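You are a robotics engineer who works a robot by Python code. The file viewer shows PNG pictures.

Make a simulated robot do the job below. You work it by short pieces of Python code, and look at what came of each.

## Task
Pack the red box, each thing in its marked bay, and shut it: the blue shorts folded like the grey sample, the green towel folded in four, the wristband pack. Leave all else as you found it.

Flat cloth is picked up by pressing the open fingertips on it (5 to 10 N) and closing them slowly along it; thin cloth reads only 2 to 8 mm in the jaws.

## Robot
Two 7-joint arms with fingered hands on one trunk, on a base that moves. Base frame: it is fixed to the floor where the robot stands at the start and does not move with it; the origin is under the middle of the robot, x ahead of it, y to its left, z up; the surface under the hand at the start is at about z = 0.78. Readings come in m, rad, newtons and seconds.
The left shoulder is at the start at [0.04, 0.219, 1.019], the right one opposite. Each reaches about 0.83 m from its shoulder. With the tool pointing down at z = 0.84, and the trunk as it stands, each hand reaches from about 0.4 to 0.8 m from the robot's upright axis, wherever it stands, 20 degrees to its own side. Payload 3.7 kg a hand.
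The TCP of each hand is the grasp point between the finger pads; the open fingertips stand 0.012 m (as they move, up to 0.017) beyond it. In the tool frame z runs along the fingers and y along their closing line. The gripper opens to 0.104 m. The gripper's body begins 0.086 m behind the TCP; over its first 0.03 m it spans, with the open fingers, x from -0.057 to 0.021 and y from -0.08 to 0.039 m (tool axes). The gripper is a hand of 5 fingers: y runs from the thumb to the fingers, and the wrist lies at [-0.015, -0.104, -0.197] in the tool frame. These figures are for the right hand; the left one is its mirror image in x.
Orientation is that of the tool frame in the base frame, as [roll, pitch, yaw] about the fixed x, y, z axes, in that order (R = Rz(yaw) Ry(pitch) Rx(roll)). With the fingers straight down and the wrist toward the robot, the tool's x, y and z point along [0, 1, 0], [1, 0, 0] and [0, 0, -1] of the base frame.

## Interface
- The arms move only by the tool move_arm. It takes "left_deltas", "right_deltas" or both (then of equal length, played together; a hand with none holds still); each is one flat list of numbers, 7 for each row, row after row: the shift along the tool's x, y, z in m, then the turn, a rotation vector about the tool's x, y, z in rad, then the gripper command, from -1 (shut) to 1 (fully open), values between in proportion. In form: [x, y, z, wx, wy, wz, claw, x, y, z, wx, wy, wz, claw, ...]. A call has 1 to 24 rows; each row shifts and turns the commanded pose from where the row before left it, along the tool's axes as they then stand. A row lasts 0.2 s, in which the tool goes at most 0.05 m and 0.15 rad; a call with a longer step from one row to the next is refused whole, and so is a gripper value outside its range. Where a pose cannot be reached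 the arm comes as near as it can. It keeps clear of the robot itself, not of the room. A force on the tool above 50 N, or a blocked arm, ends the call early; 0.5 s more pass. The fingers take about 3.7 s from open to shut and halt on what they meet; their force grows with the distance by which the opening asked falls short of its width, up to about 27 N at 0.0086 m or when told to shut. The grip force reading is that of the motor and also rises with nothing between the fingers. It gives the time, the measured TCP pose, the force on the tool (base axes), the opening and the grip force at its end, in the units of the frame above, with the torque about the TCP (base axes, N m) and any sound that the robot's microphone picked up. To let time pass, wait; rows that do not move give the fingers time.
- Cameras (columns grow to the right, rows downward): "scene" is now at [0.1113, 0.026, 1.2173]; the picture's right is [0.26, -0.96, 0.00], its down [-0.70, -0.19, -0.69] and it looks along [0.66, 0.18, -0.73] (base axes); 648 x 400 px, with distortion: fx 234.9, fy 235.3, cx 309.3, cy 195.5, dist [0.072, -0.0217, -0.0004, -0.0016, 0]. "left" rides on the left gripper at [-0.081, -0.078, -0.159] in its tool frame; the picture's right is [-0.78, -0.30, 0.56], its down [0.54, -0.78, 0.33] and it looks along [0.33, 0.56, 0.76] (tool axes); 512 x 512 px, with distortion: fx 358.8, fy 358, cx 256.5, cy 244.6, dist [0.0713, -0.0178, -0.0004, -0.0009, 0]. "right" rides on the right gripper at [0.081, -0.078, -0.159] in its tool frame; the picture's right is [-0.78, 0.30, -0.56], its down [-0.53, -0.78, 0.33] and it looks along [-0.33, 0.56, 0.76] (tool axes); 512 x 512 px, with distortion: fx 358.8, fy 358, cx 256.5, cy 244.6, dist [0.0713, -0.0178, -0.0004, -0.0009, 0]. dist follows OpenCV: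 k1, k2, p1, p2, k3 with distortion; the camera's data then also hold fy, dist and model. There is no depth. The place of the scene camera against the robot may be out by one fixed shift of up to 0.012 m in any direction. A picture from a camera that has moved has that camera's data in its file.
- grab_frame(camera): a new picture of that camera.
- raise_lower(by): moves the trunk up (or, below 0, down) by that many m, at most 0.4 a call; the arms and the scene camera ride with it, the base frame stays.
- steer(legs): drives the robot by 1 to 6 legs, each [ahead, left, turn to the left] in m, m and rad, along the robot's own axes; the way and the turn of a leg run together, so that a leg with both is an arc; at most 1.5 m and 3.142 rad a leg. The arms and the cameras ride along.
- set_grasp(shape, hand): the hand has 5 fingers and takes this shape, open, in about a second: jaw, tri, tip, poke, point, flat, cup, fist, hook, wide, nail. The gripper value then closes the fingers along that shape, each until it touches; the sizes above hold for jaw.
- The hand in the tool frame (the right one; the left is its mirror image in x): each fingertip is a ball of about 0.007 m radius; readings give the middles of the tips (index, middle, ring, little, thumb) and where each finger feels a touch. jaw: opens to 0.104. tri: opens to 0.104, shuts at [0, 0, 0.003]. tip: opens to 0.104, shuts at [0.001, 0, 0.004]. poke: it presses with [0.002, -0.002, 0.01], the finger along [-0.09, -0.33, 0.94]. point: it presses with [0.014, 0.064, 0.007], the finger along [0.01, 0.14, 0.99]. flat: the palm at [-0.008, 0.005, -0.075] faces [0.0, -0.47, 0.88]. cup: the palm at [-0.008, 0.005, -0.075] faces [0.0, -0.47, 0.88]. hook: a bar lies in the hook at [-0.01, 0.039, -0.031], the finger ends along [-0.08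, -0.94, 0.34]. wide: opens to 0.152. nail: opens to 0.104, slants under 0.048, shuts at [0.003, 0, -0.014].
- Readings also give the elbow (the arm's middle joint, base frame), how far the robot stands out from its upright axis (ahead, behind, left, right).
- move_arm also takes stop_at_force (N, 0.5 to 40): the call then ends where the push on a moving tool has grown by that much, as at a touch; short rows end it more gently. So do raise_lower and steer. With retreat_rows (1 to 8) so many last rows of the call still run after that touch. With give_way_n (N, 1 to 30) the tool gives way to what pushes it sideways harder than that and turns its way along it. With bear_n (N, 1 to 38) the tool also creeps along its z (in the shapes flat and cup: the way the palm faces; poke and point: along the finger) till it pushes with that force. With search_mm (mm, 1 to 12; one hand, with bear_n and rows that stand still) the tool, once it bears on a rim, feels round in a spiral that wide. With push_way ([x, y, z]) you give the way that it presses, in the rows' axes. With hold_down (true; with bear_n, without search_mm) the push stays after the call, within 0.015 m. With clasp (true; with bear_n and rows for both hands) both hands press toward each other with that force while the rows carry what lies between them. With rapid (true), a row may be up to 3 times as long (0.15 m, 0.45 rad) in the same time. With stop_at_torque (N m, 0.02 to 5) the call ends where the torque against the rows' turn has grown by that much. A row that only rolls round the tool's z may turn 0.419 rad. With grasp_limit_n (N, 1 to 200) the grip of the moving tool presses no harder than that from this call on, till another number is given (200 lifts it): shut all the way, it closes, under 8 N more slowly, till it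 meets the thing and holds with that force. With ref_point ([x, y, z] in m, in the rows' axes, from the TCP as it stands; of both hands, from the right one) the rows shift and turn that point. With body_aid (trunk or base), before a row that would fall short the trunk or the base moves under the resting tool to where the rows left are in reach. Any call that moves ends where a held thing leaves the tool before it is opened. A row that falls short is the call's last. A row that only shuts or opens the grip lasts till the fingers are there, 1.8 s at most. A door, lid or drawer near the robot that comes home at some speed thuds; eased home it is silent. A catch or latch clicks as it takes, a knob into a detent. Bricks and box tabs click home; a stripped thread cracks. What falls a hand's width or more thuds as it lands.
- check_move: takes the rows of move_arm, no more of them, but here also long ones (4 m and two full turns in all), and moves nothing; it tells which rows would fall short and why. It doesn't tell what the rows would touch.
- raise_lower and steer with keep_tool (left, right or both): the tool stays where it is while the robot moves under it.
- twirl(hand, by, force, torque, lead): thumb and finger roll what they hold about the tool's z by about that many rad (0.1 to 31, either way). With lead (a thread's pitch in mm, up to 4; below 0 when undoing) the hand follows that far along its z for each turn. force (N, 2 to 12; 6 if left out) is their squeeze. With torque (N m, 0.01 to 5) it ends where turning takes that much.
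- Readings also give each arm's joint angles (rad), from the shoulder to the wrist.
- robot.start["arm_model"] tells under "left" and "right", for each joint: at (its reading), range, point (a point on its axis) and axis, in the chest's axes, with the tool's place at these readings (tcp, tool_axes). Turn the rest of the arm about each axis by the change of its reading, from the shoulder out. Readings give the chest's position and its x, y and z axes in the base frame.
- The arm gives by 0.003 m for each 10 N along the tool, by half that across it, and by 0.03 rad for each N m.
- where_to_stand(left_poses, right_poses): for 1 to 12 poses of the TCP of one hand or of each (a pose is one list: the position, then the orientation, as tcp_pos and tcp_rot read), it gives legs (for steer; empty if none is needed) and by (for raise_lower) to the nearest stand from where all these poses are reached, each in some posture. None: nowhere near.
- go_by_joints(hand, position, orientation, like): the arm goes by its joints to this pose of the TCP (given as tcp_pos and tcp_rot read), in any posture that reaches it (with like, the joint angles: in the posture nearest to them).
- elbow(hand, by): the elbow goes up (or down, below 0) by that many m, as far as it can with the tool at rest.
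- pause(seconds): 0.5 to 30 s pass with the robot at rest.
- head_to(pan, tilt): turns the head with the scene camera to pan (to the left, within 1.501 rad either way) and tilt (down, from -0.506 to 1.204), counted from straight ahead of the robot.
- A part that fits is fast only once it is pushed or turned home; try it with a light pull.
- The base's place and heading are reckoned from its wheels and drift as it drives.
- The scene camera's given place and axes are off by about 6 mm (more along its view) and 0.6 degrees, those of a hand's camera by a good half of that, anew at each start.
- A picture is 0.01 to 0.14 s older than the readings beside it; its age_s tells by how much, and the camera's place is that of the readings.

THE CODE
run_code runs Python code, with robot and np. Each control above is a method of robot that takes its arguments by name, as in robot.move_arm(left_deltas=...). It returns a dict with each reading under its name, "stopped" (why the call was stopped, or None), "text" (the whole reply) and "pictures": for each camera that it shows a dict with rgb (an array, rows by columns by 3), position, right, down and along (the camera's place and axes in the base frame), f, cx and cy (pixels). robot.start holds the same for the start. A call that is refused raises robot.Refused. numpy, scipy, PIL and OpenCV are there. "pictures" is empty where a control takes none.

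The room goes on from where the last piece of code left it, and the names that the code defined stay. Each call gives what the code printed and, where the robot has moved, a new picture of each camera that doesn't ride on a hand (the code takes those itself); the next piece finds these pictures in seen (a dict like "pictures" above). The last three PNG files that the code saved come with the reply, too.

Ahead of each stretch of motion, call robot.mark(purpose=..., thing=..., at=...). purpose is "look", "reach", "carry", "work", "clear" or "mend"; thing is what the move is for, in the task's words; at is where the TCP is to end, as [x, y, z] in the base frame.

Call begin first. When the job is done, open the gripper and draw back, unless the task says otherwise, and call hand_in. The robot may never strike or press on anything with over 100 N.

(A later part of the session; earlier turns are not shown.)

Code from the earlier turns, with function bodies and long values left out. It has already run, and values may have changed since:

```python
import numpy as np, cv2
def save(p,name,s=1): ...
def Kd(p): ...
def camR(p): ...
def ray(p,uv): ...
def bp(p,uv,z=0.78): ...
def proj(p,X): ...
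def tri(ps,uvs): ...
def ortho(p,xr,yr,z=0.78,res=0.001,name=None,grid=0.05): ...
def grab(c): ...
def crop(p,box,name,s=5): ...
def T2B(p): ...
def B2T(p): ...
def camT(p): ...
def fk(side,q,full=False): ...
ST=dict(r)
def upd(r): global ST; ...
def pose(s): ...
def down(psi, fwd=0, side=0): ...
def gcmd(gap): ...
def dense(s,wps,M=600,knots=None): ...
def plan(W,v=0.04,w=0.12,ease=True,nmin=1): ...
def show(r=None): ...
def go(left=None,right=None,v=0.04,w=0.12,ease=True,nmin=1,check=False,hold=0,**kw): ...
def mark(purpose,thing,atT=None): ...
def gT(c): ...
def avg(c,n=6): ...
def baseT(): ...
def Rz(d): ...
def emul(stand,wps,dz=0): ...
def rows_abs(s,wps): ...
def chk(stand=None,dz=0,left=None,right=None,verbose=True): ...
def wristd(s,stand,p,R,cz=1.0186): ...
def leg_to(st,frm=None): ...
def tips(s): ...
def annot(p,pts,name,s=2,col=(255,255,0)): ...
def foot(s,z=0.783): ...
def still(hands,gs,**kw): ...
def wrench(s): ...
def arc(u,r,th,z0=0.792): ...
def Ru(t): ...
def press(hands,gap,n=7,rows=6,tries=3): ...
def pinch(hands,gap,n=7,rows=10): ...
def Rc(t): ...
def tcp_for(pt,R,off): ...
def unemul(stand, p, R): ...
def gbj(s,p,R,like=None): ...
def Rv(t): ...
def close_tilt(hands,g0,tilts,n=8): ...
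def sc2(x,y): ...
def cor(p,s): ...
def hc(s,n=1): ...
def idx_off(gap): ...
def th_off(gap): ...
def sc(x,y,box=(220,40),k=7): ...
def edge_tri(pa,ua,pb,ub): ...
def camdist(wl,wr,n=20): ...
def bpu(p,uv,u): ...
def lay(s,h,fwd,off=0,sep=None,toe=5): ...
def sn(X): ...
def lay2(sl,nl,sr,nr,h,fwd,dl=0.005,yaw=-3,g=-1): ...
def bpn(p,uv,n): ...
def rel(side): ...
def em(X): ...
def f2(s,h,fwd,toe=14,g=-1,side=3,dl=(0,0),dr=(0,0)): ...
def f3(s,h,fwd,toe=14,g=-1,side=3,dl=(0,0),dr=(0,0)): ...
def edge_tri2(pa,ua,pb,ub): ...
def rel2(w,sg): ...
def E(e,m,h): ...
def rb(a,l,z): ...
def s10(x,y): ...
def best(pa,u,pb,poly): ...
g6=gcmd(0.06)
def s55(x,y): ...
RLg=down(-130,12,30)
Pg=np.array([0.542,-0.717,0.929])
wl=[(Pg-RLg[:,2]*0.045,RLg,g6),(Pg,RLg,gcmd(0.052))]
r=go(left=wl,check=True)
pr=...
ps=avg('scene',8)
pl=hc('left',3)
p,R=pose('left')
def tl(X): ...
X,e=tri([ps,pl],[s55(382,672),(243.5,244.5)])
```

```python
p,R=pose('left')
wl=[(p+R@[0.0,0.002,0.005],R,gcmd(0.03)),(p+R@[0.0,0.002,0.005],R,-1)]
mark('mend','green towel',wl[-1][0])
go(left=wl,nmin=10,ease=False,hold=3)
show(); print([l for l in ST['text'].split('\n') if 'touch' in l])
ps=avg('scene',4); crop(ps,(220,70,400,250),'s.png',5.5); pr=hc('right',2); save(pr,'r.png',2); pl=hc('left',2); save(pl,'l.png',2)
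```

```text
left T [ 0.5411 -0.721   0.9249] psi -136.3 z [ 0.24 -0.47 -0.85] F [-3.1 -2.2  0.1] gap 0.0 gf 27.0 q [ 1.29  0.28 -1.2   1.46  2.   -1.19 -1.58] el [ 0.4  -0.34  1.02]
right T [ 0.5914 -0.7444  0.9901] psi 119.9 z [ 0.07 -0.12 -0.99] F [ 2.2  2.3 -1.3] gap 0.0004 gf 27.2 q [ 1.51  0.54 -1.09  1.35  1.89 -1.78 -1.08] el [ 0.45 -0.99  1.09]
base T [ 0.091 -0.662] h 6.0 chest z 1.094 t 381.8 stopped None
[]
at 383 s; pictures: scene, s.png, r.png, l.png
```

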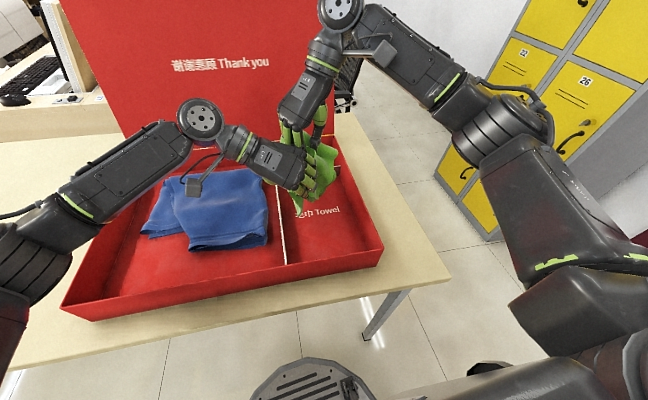

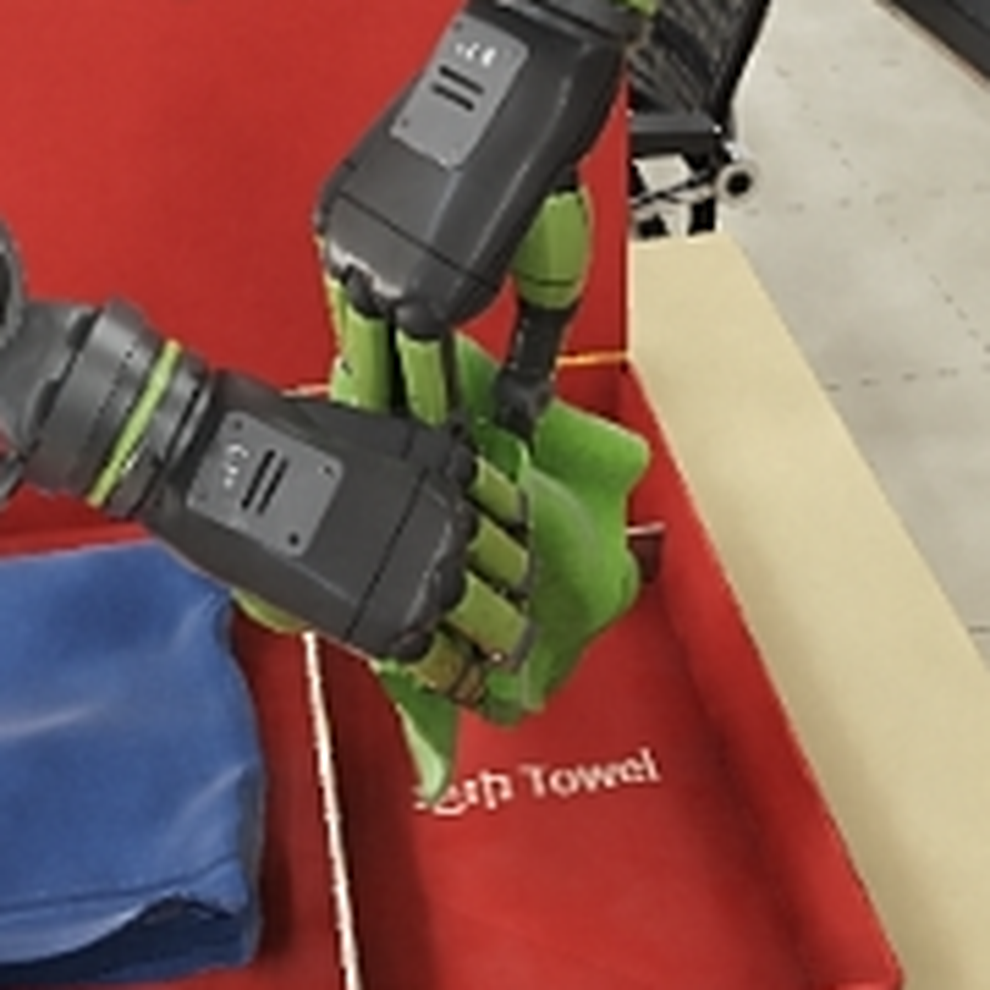

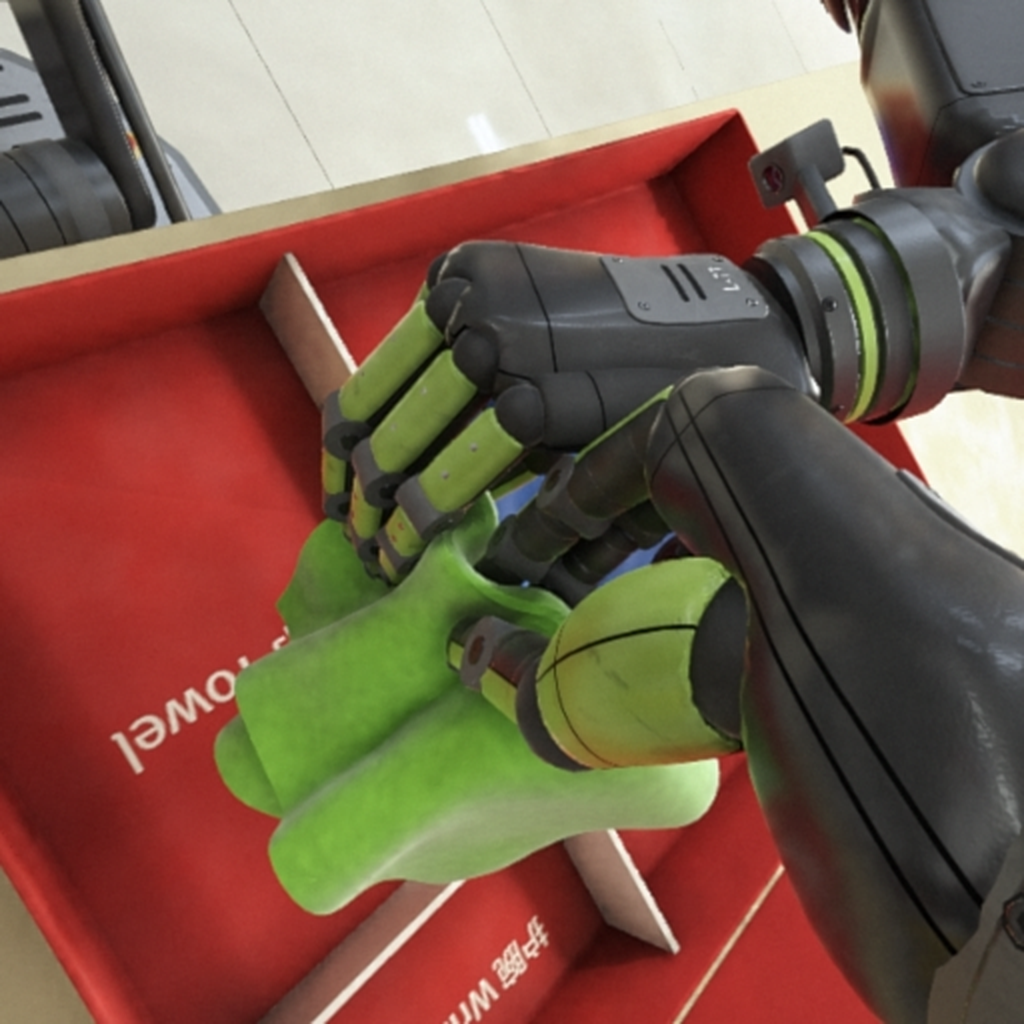

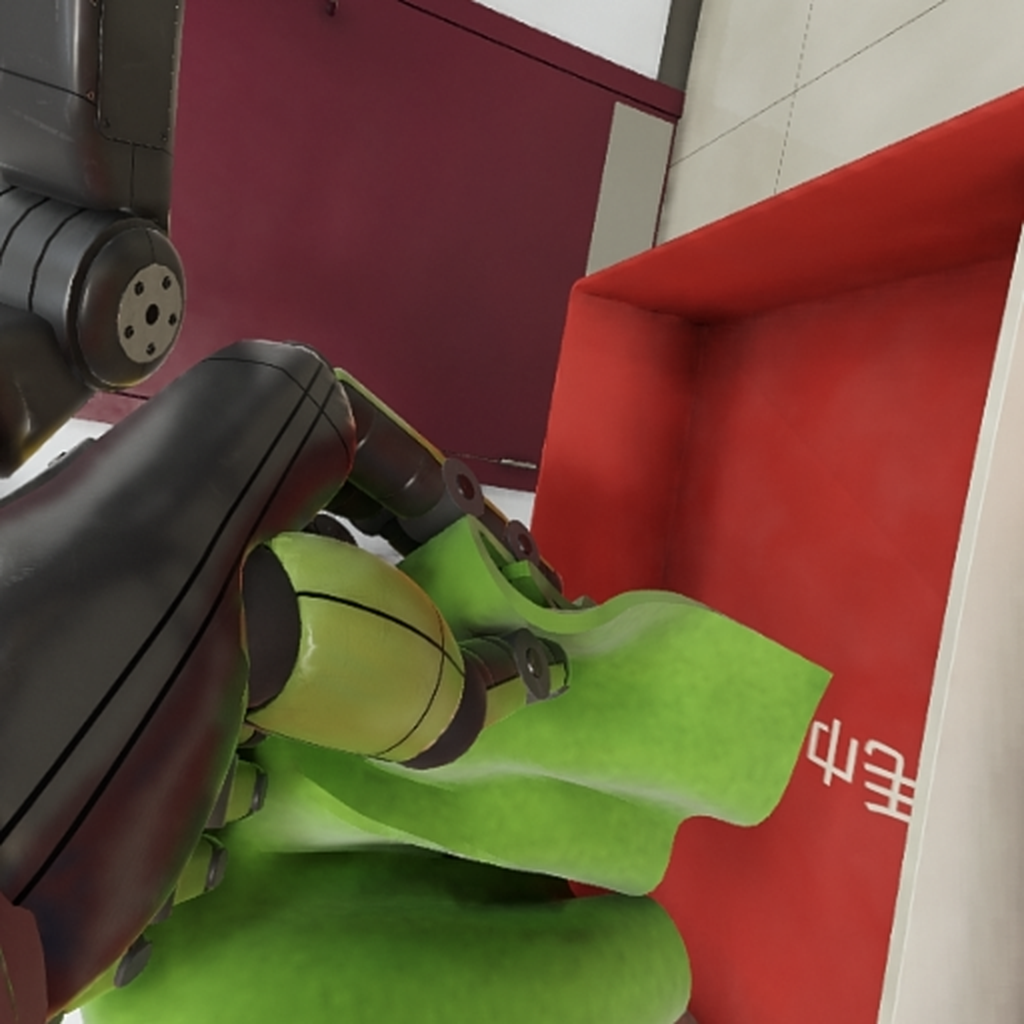

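```python
wr=[((0.595,-0.752,0.99),down(106,-8),-1),((0.60,-0.76,0.99),down(92,-8),-1)]
wl=[((0.522,-0.742,0.942),down(-112,10,21),-1),((0.514,-0.763,0.957),down(-91,8,12),-1)]
for a,b in zip(wl,wr): print(np.linalg.norm(np.array(a[0])-b[0]))
print(np.linalg.norm(pose('left')[0]-pose('right')[0]))
r=go(left=wl,right=wr,check=True)
if 'every row is in reach' in r['text']:
    mark('mend','green towel',wr[-1][0])
    go(left=wl,right=wr,v=0.015,w=0.08)
    show(); print([l for l in ST['text'].split('\n') if 'touch' in l])
    ps=avg('scene',4); crop(ps,(220,70,400,250),'s.png',5.5); pr=hc('right',2); save(pr,'r.png',2); pl=hc('left',2); save(pl,'l.png',2)
```

```text
0.0879374777896205
0.09216289925995165
0.0855895437538955
9 rows; every row is in reach
left fingertips at the last pose, as now bent (base frame): [[0.666, -0.638, 0.951], [0.682, -0.634, 0.955], [0.697, -0.626, 0.962], [0.709, -0.627, 0.979], [0.669, -0.617, 0.951]]
right fingertips at the last pose, as now bent (base frame): [[0.745, -0.598, 0.983], [0.761, -0.598, 0.984], [0.778, -0.601, 0.99], [0.792, -0.593, 1.002], [0.751, -0.616, 0.989]]
left T [ 0.5149 -0.7632  0.957 ] psi -92.3 z [ 0.2  -0.14 -0.97] F [ 0.2 -0.2 -0.8] gap 0.0 gf 27.0 q [ 1.56  0.24 -1.42  1.72  1.59 -0.91 -0.29] el [ 0.42 -0.35  1.09]
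right T [ 0.5997 -0.7609  0.9895] psi 91.9 z [ 0.   -0.14 -0.99] F [-0.8  0.7 -0.3] gap 0.0006 gf 27.0 q [ 1.51  0.68 -1.12  1.5   1.81 -1.59 -0.64] el [ 0.43 -1.03  1.09]
base T [ 0.091 -0.662] h 6.0 chest z 1.0925 t 385.7 stopped None
[]
at 387 s; pictures: scene, s.png, r.png, l.png
```

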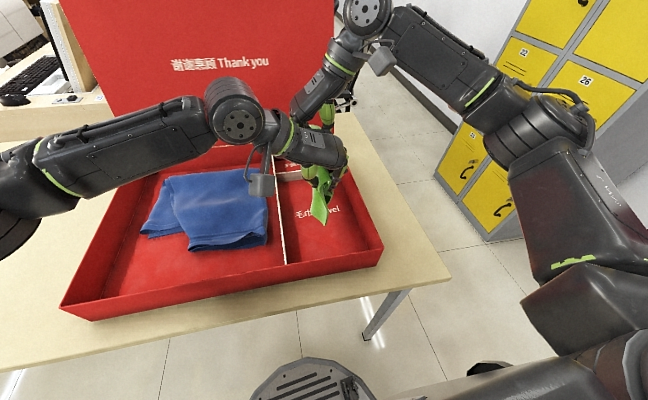

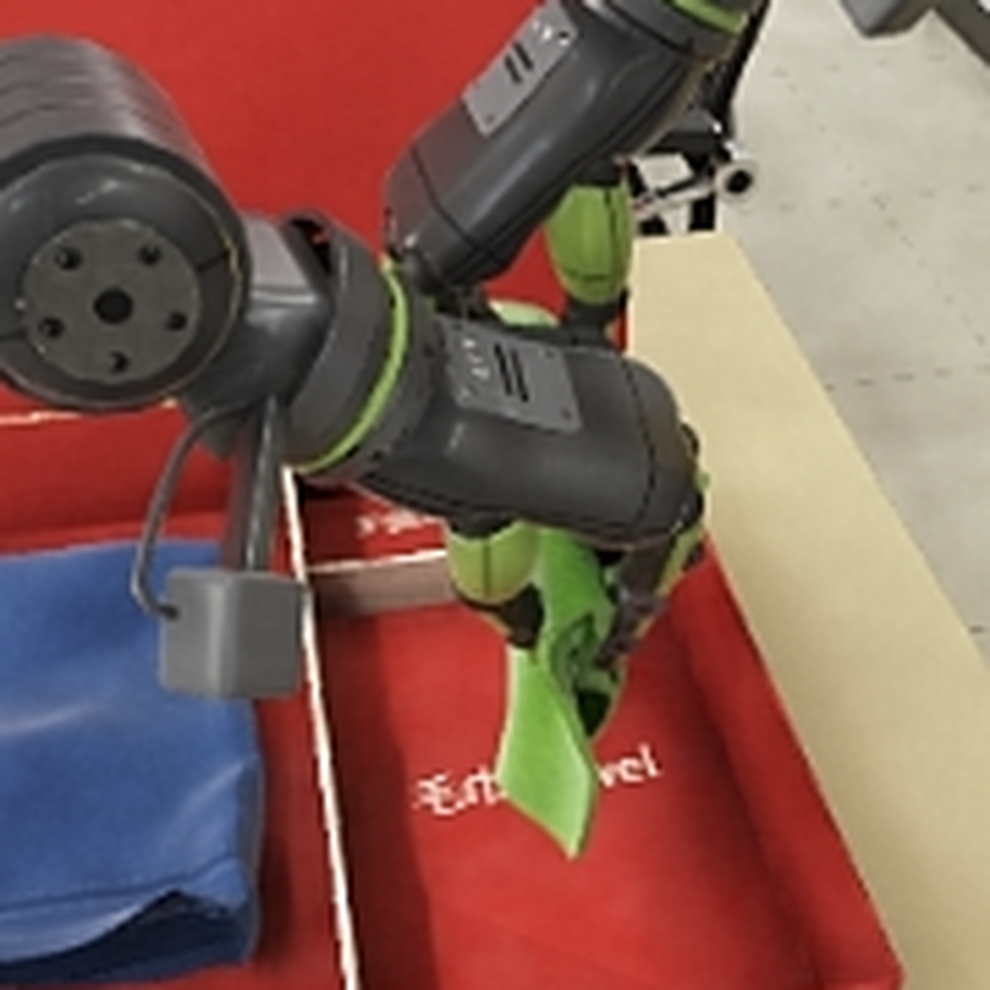

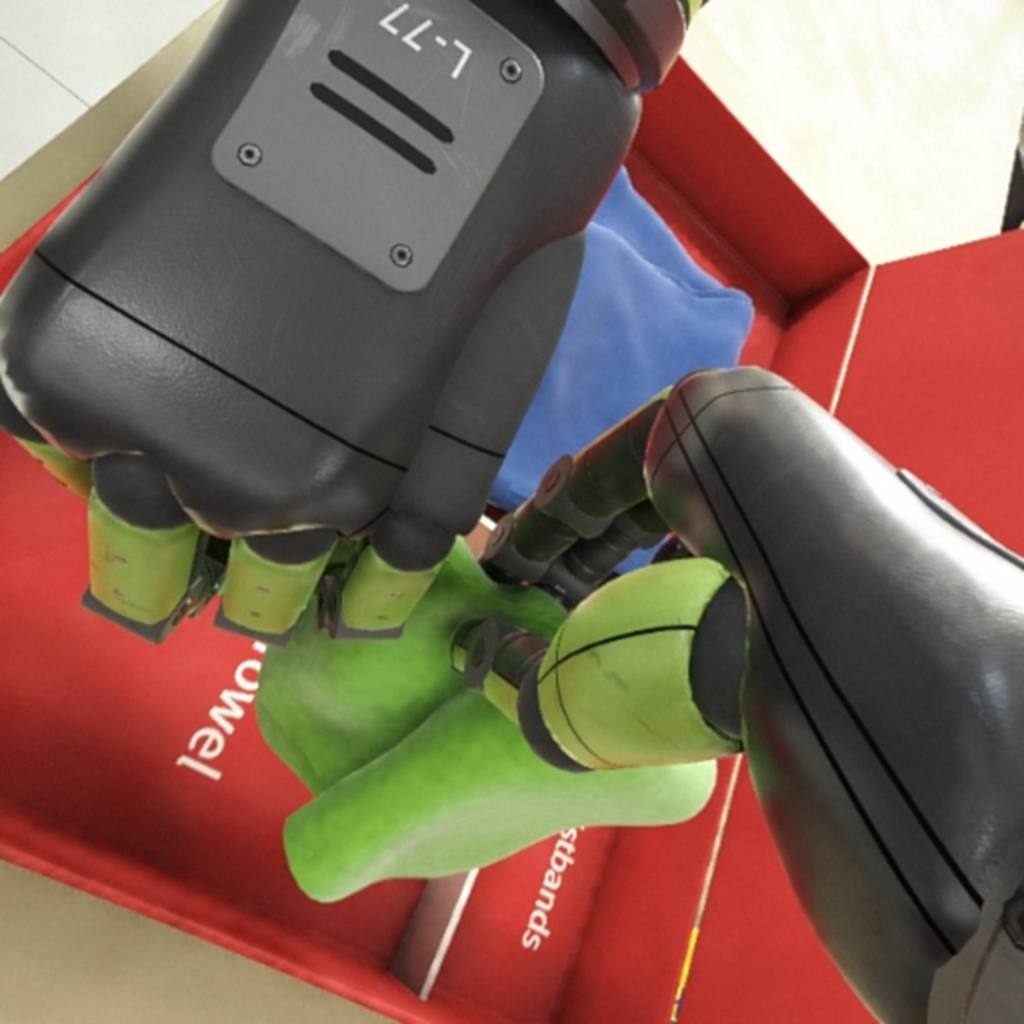

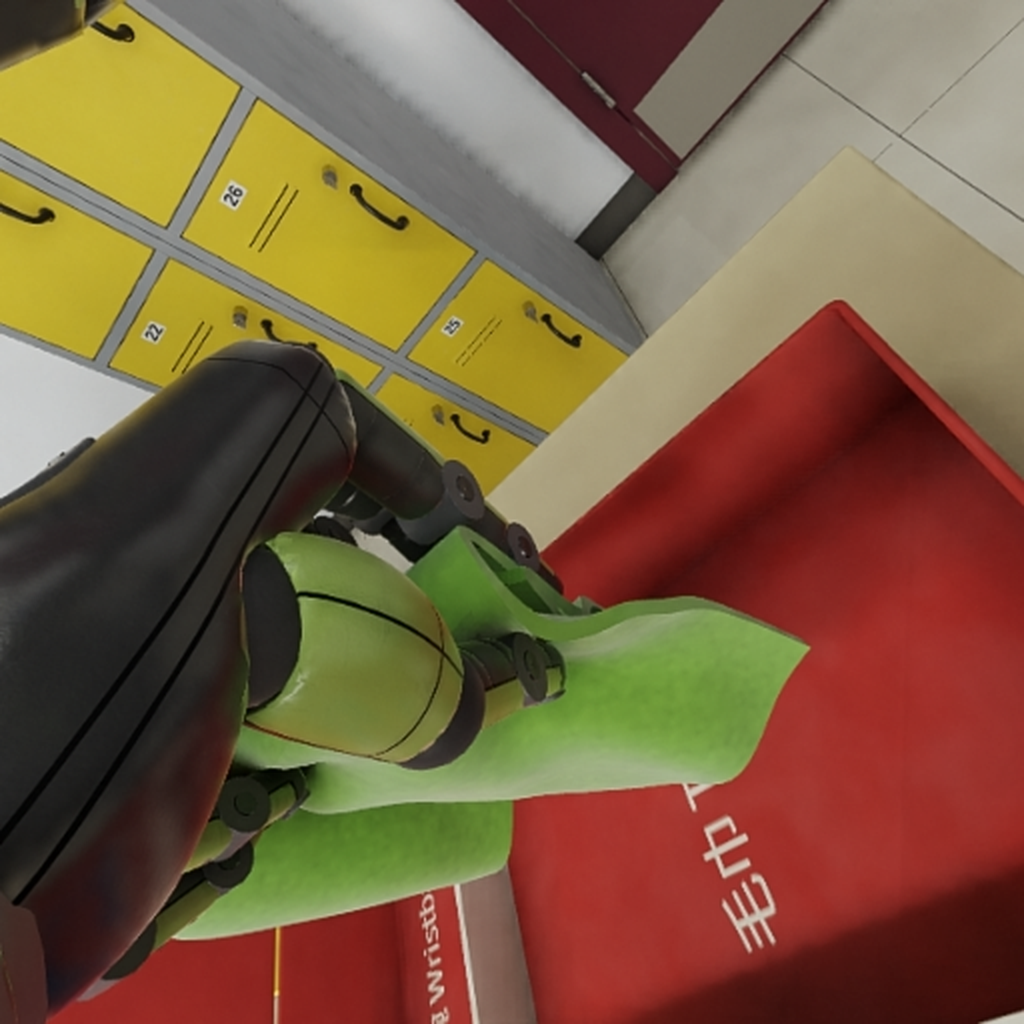

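```python
UL=0.478
LP=[((0.495,-0.84,0.992),8),((UL,-0.922,0.965),8),((UL,-0.878,0.91),12),((UL,-0.82,0.87),13),((UL,-0.785,0.832),12),((UL,-0.752,0.808),10)]
dR=[(0.086,0.002,0.032),(0.086,0.002,0.032),(0.086,0.005,0.031),(0.086,0.01,0.027),(0.086,0.016,0.02),(0.086,0.024,0.006)]
tR=[-8,-10,-14,-16,-16,-14]
wl=[(p,down(-91,f,12),-1) for p,f in LP]
wr=[(np.array(p)+d,down(92,t),-1) for (p,f),d,t in zip(LP,dR,tR)]
r=go(left=wl,right=wr,check=True)
if 'every row is in reach' in r['text']:
    mark('mend','green towel',wr[-1][0])
    go(left=wl,right=wr,v=0.022,w=0.08)
    show(); print([l for l in ST['text'].split('\n') if 'touch' in l])
    ps=avg('scene',4); crop(ps,(220,110,400,290),'s.png',5.5); pr=hc('right',2); save(pr,'r.png',2); pl=hc('left',2); save(pl,'l.png',2)
```

```text
16 rows; every row is in reach
left fingertips at the last pose, as now bent (base frame): [[0.627, -0.633, 0.803], [0.644, -0.633, 0.806], [0.659, -0.624, 0.814], [0.671, -0.623, 0.83], [0.632, -0.614, 0.802]]
right fingertips at the last pose, as now bent (base frame): [[0.703, -0.576, 0.806], [0.72, -0.574, 0.807], [0.736, -0.577, 0.814], [0.75, -0.568, 0.826], [0.71, -0.591, 0.814]]
left T [ 0.4789 -0.7526  0.8105] psi -93.2 z [ 0.21 -0.18 -0.96] F [ 0.9 -1.7  3.7] gap 0.0 gf 26.8 q [ 1.4   0.31 -1.73  1.84  1.26 -0.56 -0.18] el [ 0.4  -0.33  1.04]
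right T [ 0.5637 -0.7278  0.8148] psi 91.9 z [ 0.01 -0.24 -0.97] F [-1.8 -0.5  1.5] gap 0.0006 gf 27.0 q [ 1.21  0.65 -1.26  1.67  1.5  -1.34 -0.55] el [ 0.42 -1.03  1.01]
base T [ 0.091 -0.662] h 6.0 chest z 1.0932 t 393.7 stopped None
[]
at 394 s; pictures: scene, s.png, r.png, l.png
```

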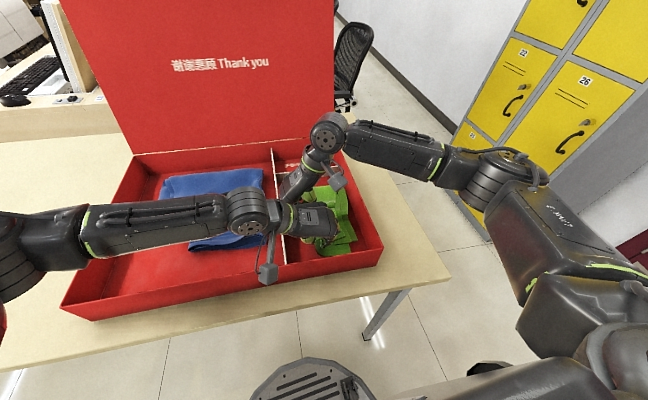

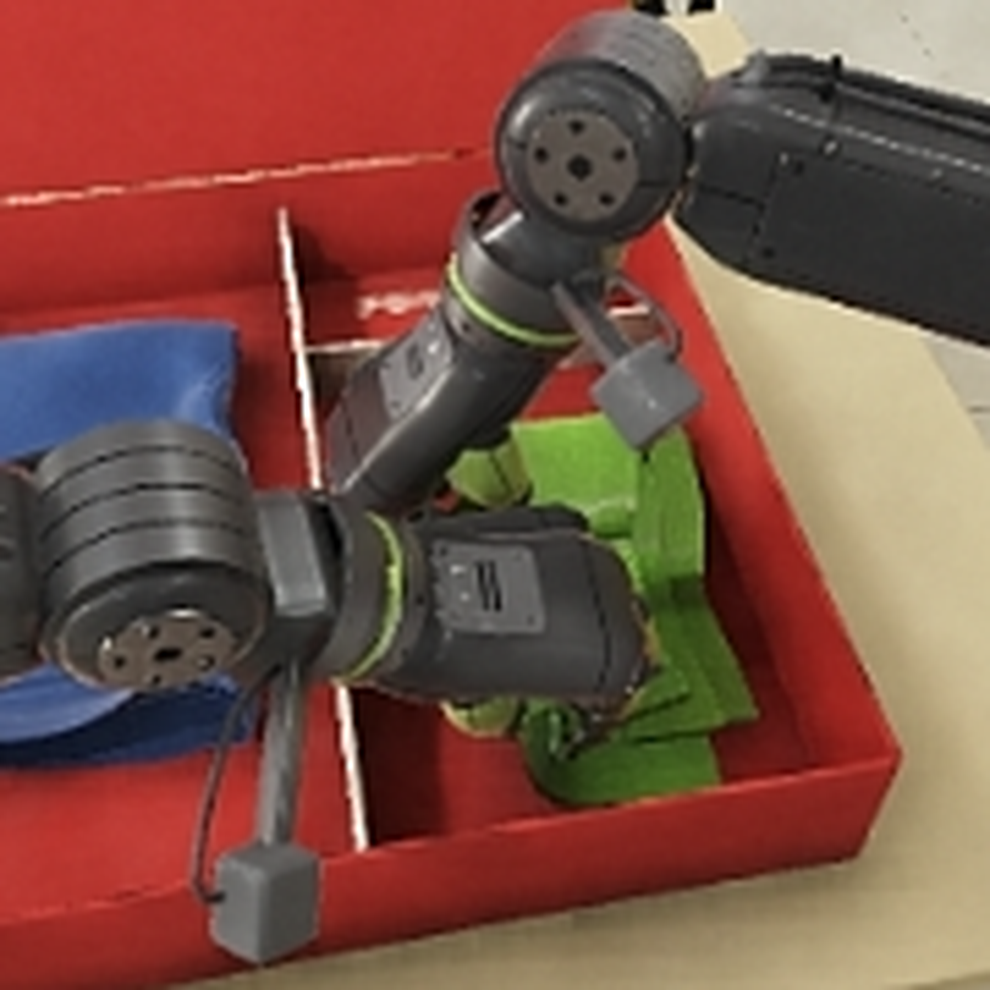

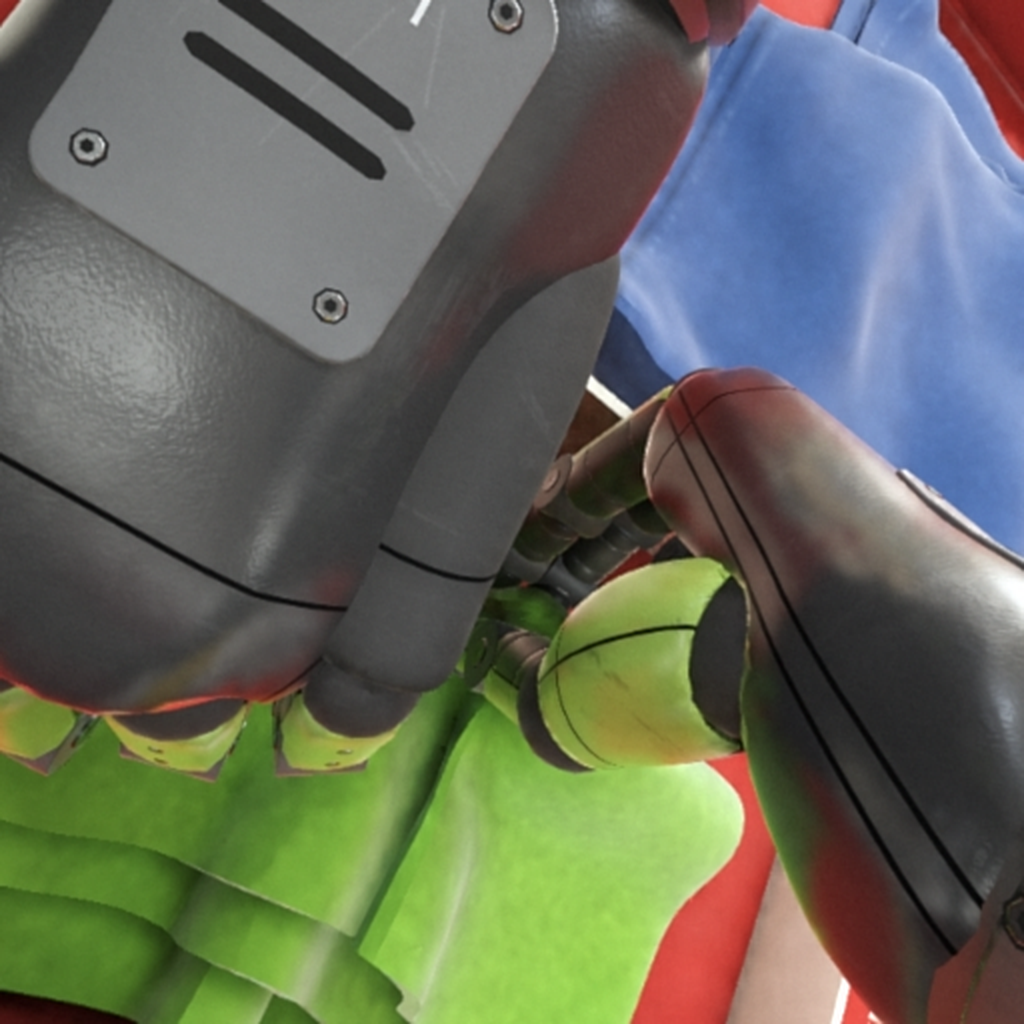

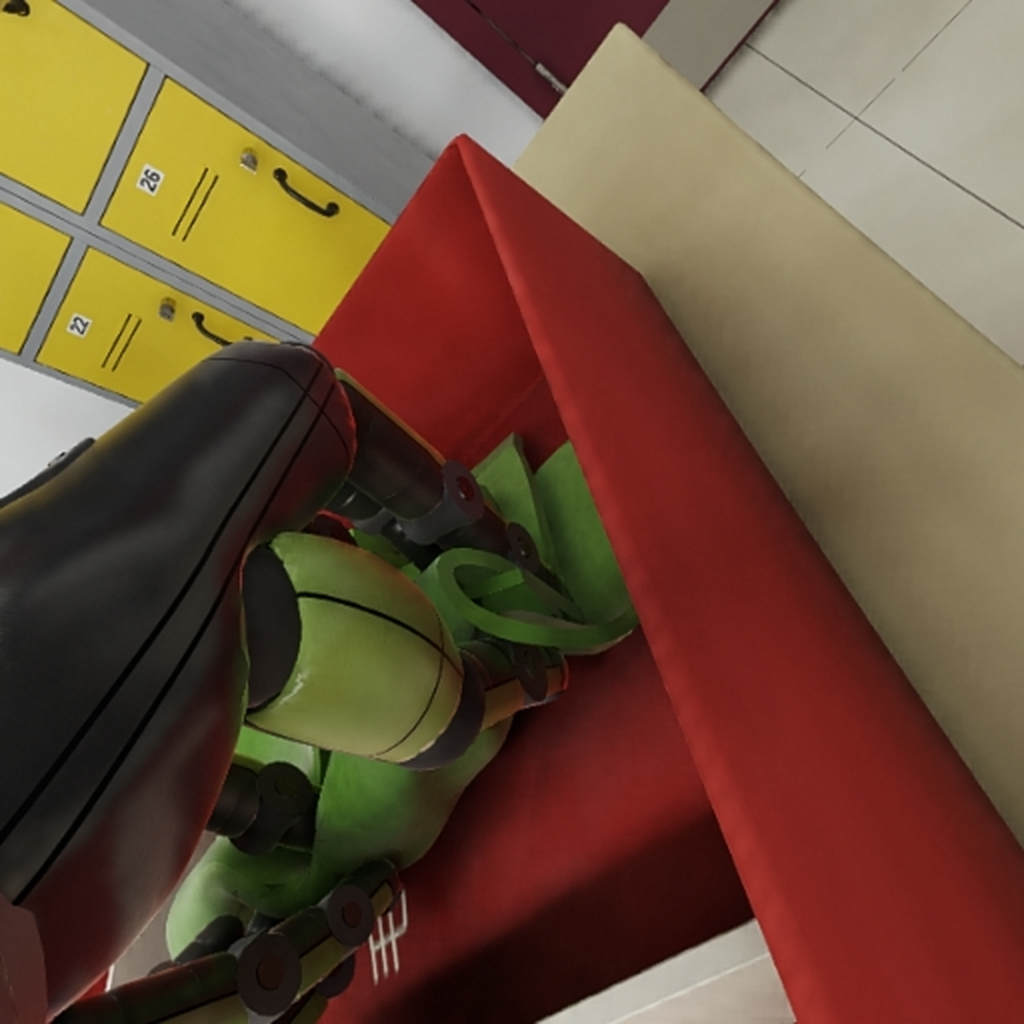

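```python
p,R=pose('right')
wr=[(p+[0,-0.003,0.002],down(92,-12),gcmd(0.022)),(p+[0.005,-0.002,0.045],down(92,-8),gcmd(0.035)),((0.625,-0.74,0.895),down(88,-10),gcmd(0.05))]
mark('mend','green towel',wr[-1][0])
go(right=wr[:1],nmin=5,ease=False)
go(right=wr[1:],v=0.02,w=0.08)
show()
ps=avg('scene',4); crop(ps,(220,110,400,290),'s.png',5.5); pr=hc('right',2); save(pr,'r.png',2); pl=hc('left',2); save(pl,'l.png',2)
```

```text
left T [ 0.4786 -0.7526  0.8107] psi -93.2 z [ 0.21 -0.18 -0.96] F [-0.4 -1.9  4.3] gap 0.0 gf 26.9 q [ 1.4   0.31 -1.73  1.84  1.26 -0.56 -0.17] el [ 0.4  -0.33  1.04]
right T [ 0.6252 -0.7399  0.8957] psi 88.1 z [-0.01 -0.17 -0.99] F [0.4 0.2 0.3] gap 0.0487 gf 0.0 q [ 1.35  0.61 -1.17  1.43  1.64 -1.44 -0.66] el [ 0.44 -1.01  1.04]
base T [ 0.091 -0.662] h 6.0 chest z 1.0933 t 397.3 stopped None
at 397 s; pictures: scene, s.png, r.png, l.png
```

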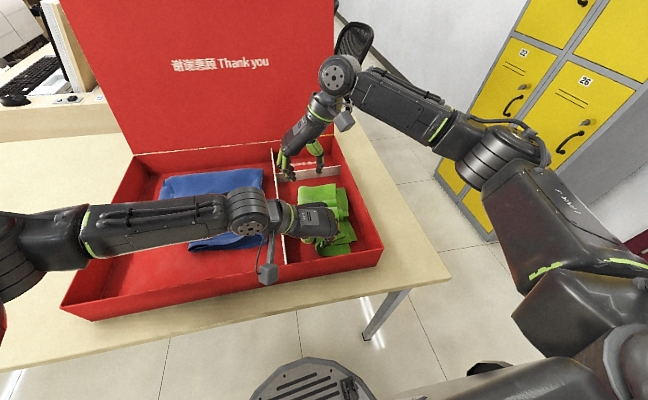

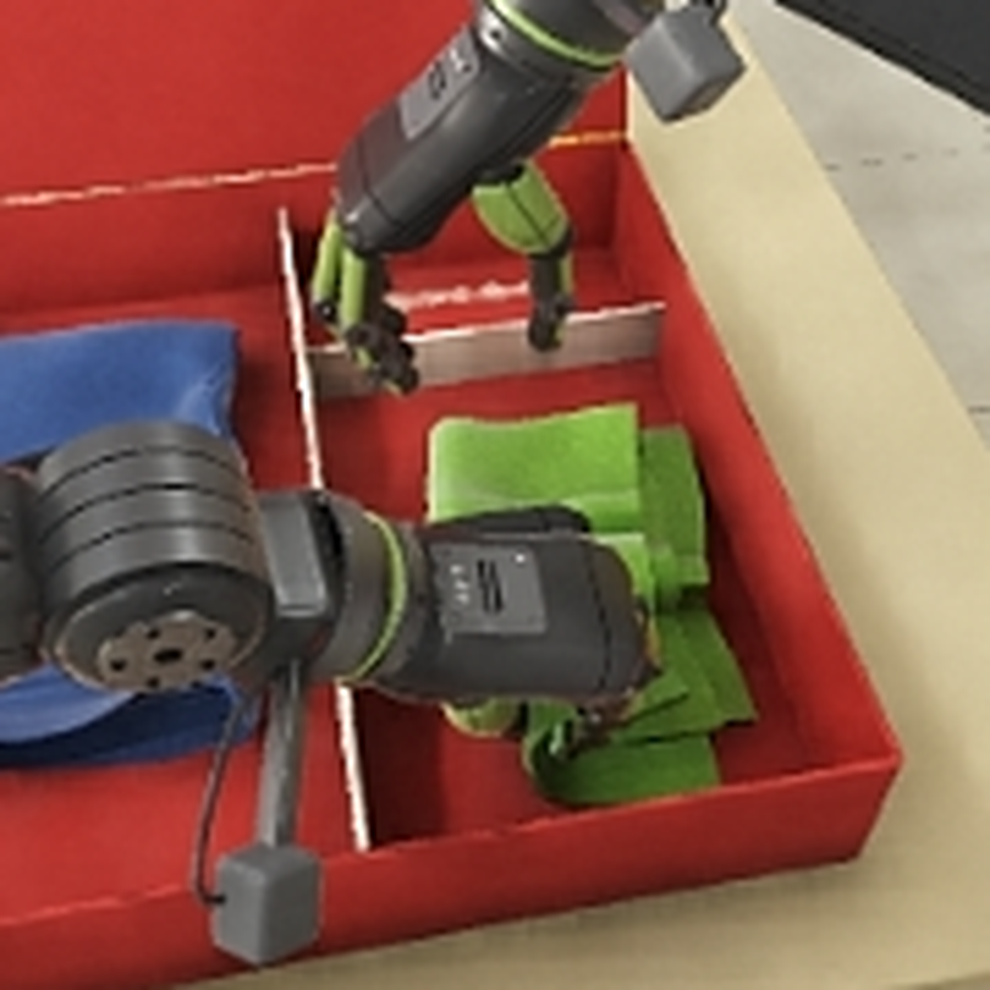

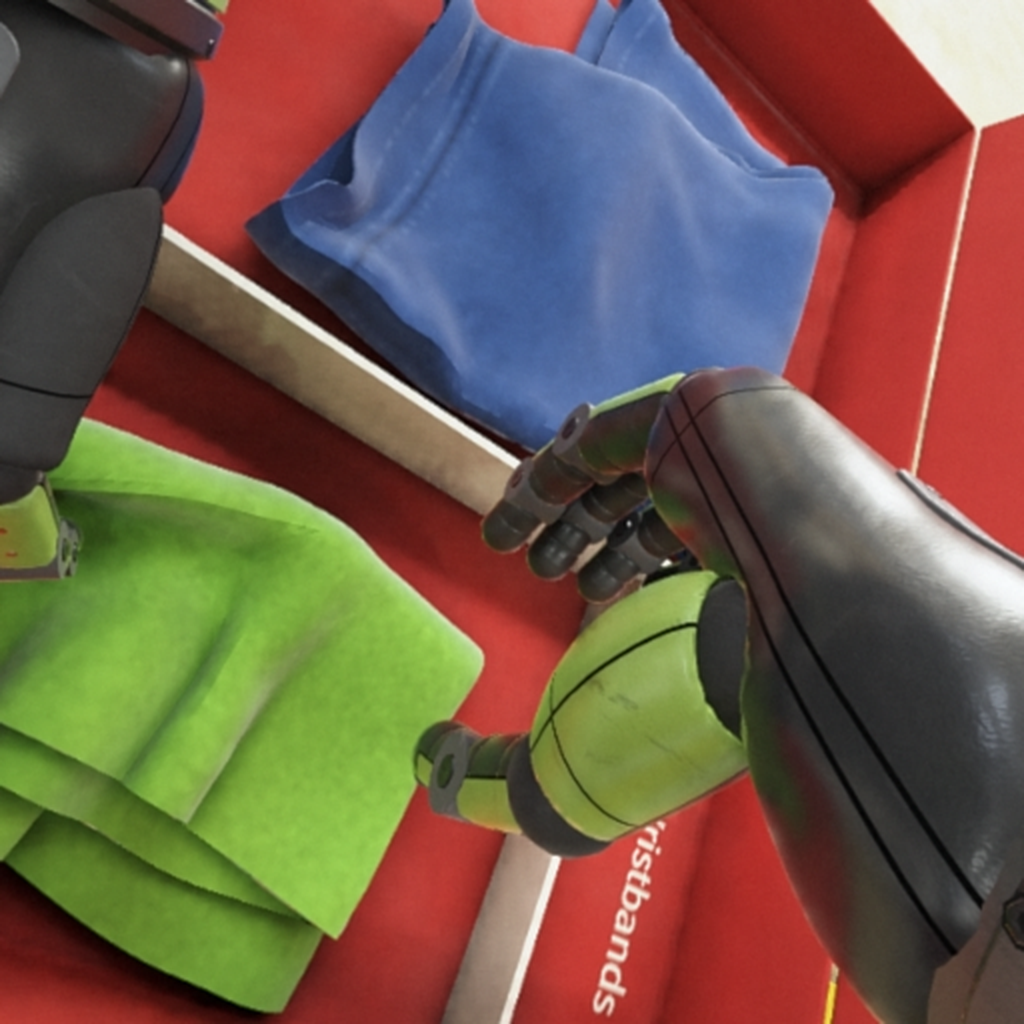

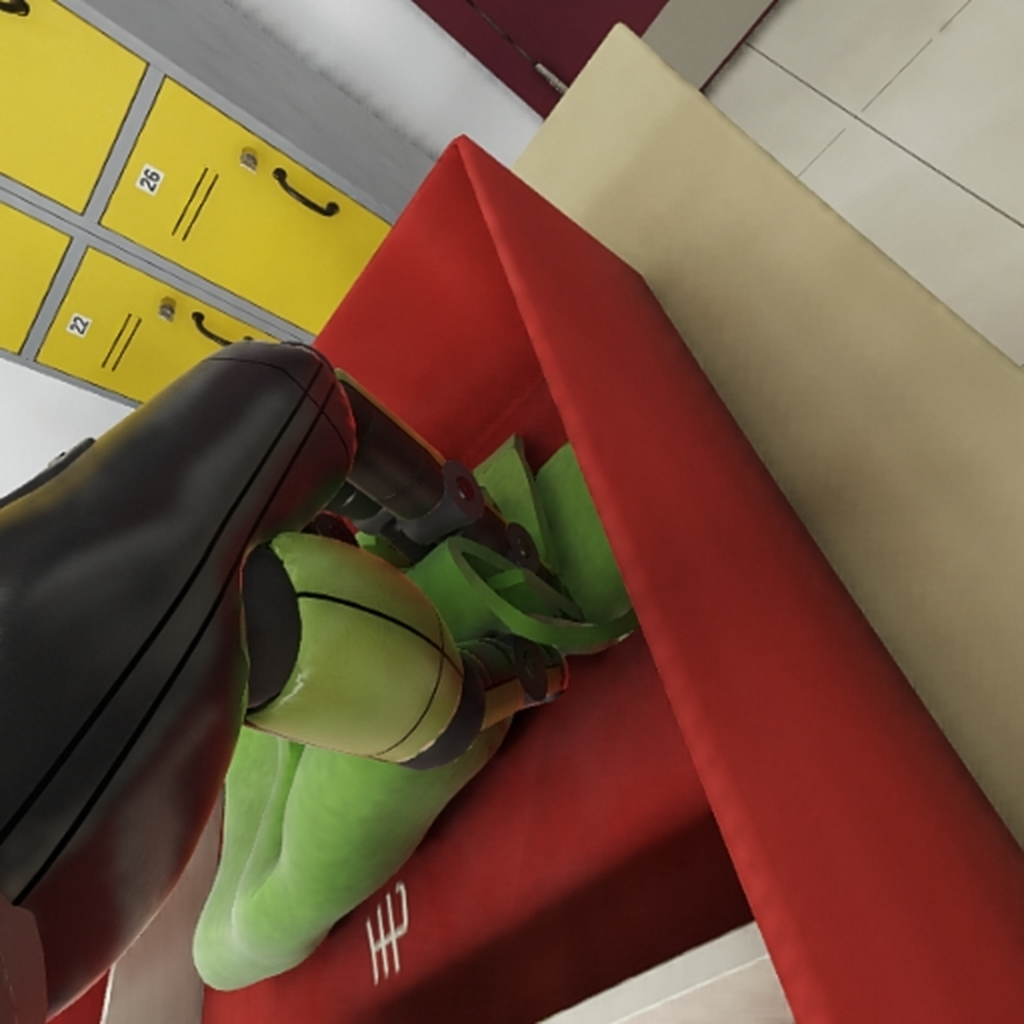

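```python
ps=avg('scene',8); pr=hc('right',4)
def s55b(x,y): return np.array([220+x/5.5-0.5,110+y/5.5-0.5])
print('top far corner',tri([ps,pr],[s55b(637,403),(168.5,469)]))
print('3rd far corner',tri([ps,pr],[s55b(687,427),(141,506)]))
print('spine far',tri([ps,pr],[s55b(438,420),(242,330)]))
print('top edge',bp(pr,[(168,469),(93,412),(60,390),(2,362)],0.808).round(3).tolist())
print('2nd edge',bp(pr,[(155,460),(100,442),(25,404),(2,392)],0.802).round(3).tolist())
print('3rd edge',bp(pr,[(141,506),(70,480),(4,432)],0.797).round(3).tolist())
print('spine',bp(pr,[(242,330),(170,262),(100,232),(42,209)],0.80).round(3).tolist())
print('scene near corners: top',bp(ps,[s55b(688,694)],0.805).round(3),'2nd',bp(ps,[s55b(725,722)],0.80).round(3),'3rd',bp(ps,[s55b(757,720)],0.795).round(3),'4th',bp(ps,[s55b(722,785)],0.79).round(3))
print('wall foot',bp(ps,[s55b(800,700),s55b(690,400)],0.785).round(3),'divider foot',bp(pr,[(245,258),(75,155)],0.785).round(3),'cross',bp(pr,[(250,425),(222,508)],0.785).round(3))
crop(ps,(290,175,375,265),'s.png',11)
ortho(pr,(0.48,0.74),(-0.88,-0.64),z=0.80,res=0.0003,name='o.png',grid=0.02)
```

```text
top far corner (array([ 0.65611094, -0.83141174,  0.80493305]), [0.0005455188758633007, 0.0005455188758633987])
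3rd far corner (array([ 0.65976428, -0.86176039,  0.77690766]), [0.0014105913496310473, 0.0014105913496307923])
spine far (array([ 0.6721969 , -0.72807377,  0.79554688]), [0.0010799191101395459, 0.001079919110139644])
top edge [[0.655, -0.83, 0.808], [0.594, -0.815, 0.808], [0.571, -0.81, 0.808], [0.536, -0.806, 0.808]]
2nd edge [[0.646, -0.829, 0.802], [0.608, -0.829, 0.802], [0.559, -0.822, 0.802], [0.545, -0.82, 0.802]]
3rd edge [[0.652, -0.855, 0.797], [0.604, -0.852, 0.797], [0.557, -0.839, 0.797]]
spine [[0.671, -0.728, 0.8], [0.593, -0.708, 0.8], [0.541, -0.713, 0.8], [0.504, -0.717, 0.8]]
scene near corners: top [[ 0.482 -0.81   0.805]] 2nd [[ 0.469 -0.823  0.8  ]] 3rd [[ 0.47  -0.838  0.795]] 4th [[ 0.445 -0.816  0.79 ]]
wall foot [[ 0.482 -0.864  0.785]
 [ 0.672 -0.867  0.785]] divider foot [[ 0.654 -0.666  0.785]
 [ 0.498 -0.666  0.785]] cross [[ 0.716 -0.789  0.785]
 [ 0.717 -0.846  0.785]]
at 397 s; pictures: s.png, o.png
```

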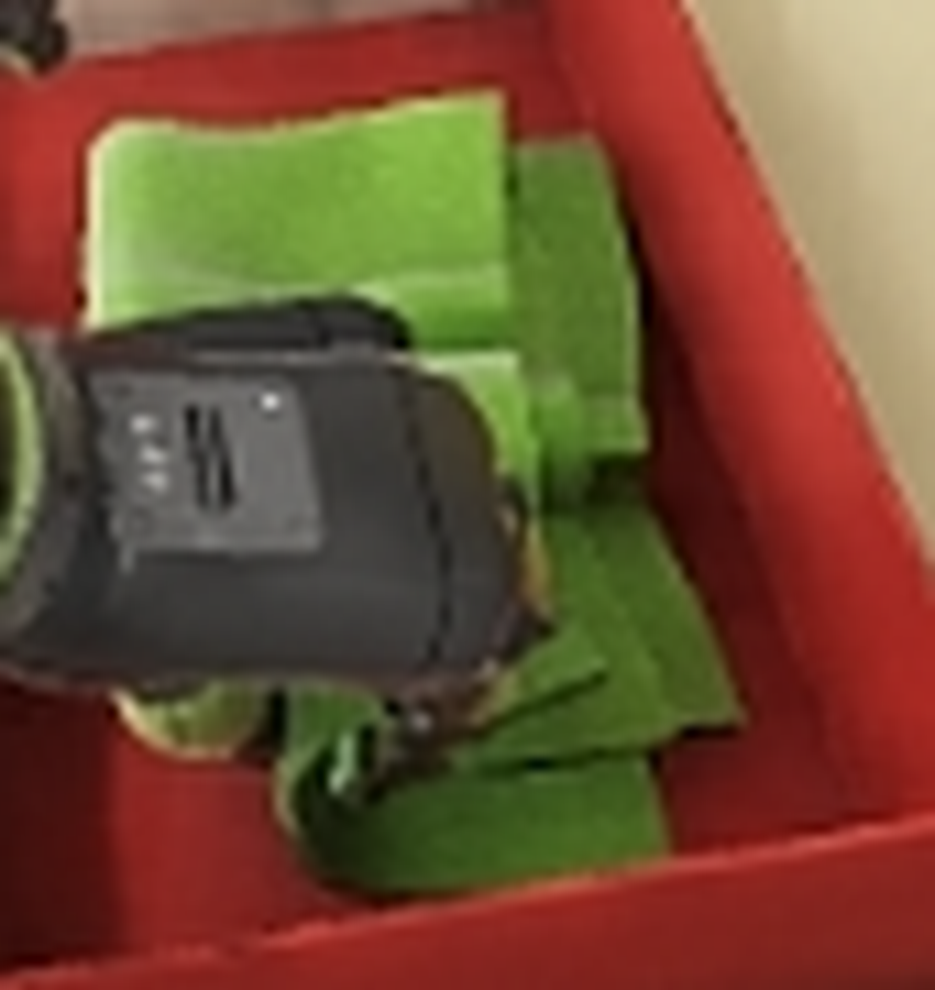

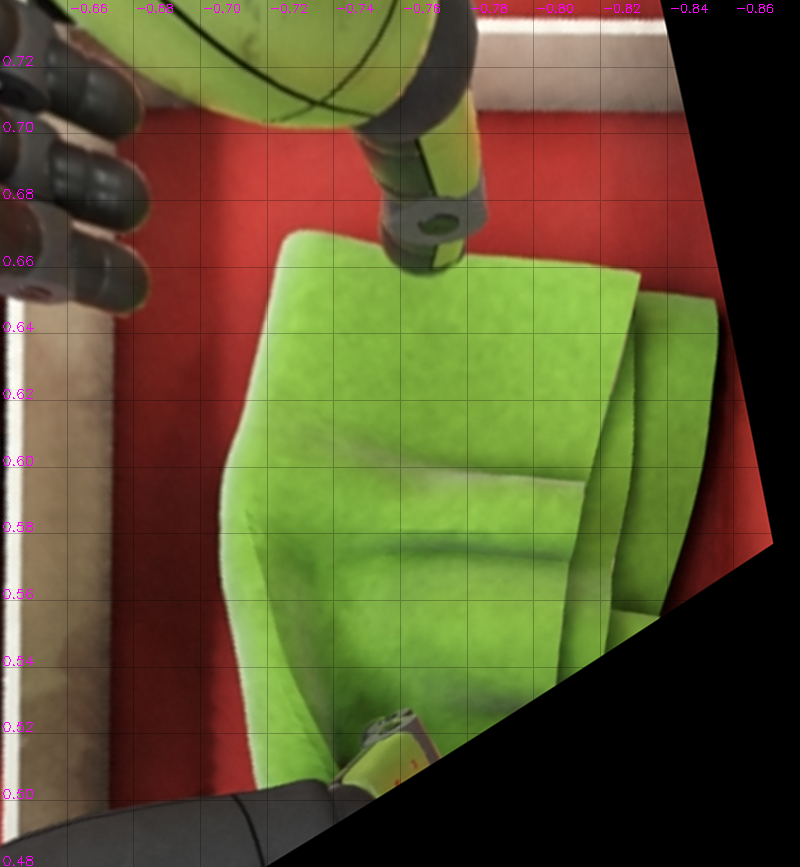

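```python
g44=gcmd(0.044)
Rf=down(85,-12)
wr=[((0.638,-0.735,0.85),Rf,g44),((0.640,-0.7345,0.808),Rf,g44)]
mark('mend','green towel',wr[-1][0])
go(right=wr,v=0.018,w=0.08)
show()
if abs(ST['right_ft_force'][0])+abs(ST['right_ft_force'][1])<4:
    r=press(['right'],0.044,5,rows=5); show(); print(wrench('right'))
print([l for l in ST['text'].split('\n') if 'touch' in l]); print(tips('right').round(3))
ps=avg('scene',4); crop(ps,(260,130,380,250),'s.png',8); pr=hc('right',2); save(pr,'r.png',2)
```

```text
left T [ 0.4786 -0.7526  0.8107] psi -93.2 z [ 0.21 -0.18 -0.96] F [-0.4 -2.   4.1] gap 0.0 gf 26.6 q [ 1.4   0.31 -1.73  1.84  1.26 -0.56 -0.17] el [ 0.4  -0.33  1.04]
right T [ 0.6403 -0.7351  0.8075] psi 85.3 z [-0.01 -0.2  -0.98] F [0.2 0.4 0.1] gap 0.0441 gf 0.1 q [ 1.25  0.56 -1.25  1.34  1.54 -1.29 -0.7 ] el [ 0.43 -1.    1.01]
base T [ 0.091 -0.662] h 6.0 chest z 1.0927 t 399.2 stopped None
left T [ 0.4785 -0.7522  0.8107] psi -93.2 z [ 0.21 -0.18 -0.96] F [-0.3 -2.   4. ] gap 0.0 gf 27.1 q [ 1.4   0.31 -1.73  1.84  1.26 -0.56 -0.17] el [ 0.4  -0.33  1.04]
right T [ 0.6404 -0.7361  0.8   ] psi 84.8 z [-0.01 -0.2  -0.98] F [0.6 1.5 3.9] gap 0.0445 gf 0.1 q [ 1.23  0.56 -1.26  1.34  1.53 -1.28 -0.7 ] el [ 0.43 -1.    1.01]
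base T [ 0.091 -0.662] h 6.0 chest z 1.0927 t 401.4 stopped None
(array([-0.53,  0.72, -4.13]), array([ 0.071,  0.064, -0.034]))
['right_touch: [[0.0097, 0.0305, 0.0123], -, -, -, -]']
[[ 0.637 -0.708  0.79 ]
 [ 0.654 -0.71   0.789]
 [ 0.672 -0.709  0.794]
 [ 0.685 -0.706  0.805]
 [ 0.638 -0.766  0.804]]
at 401 s; pictures: scene, s.png, r.png
```

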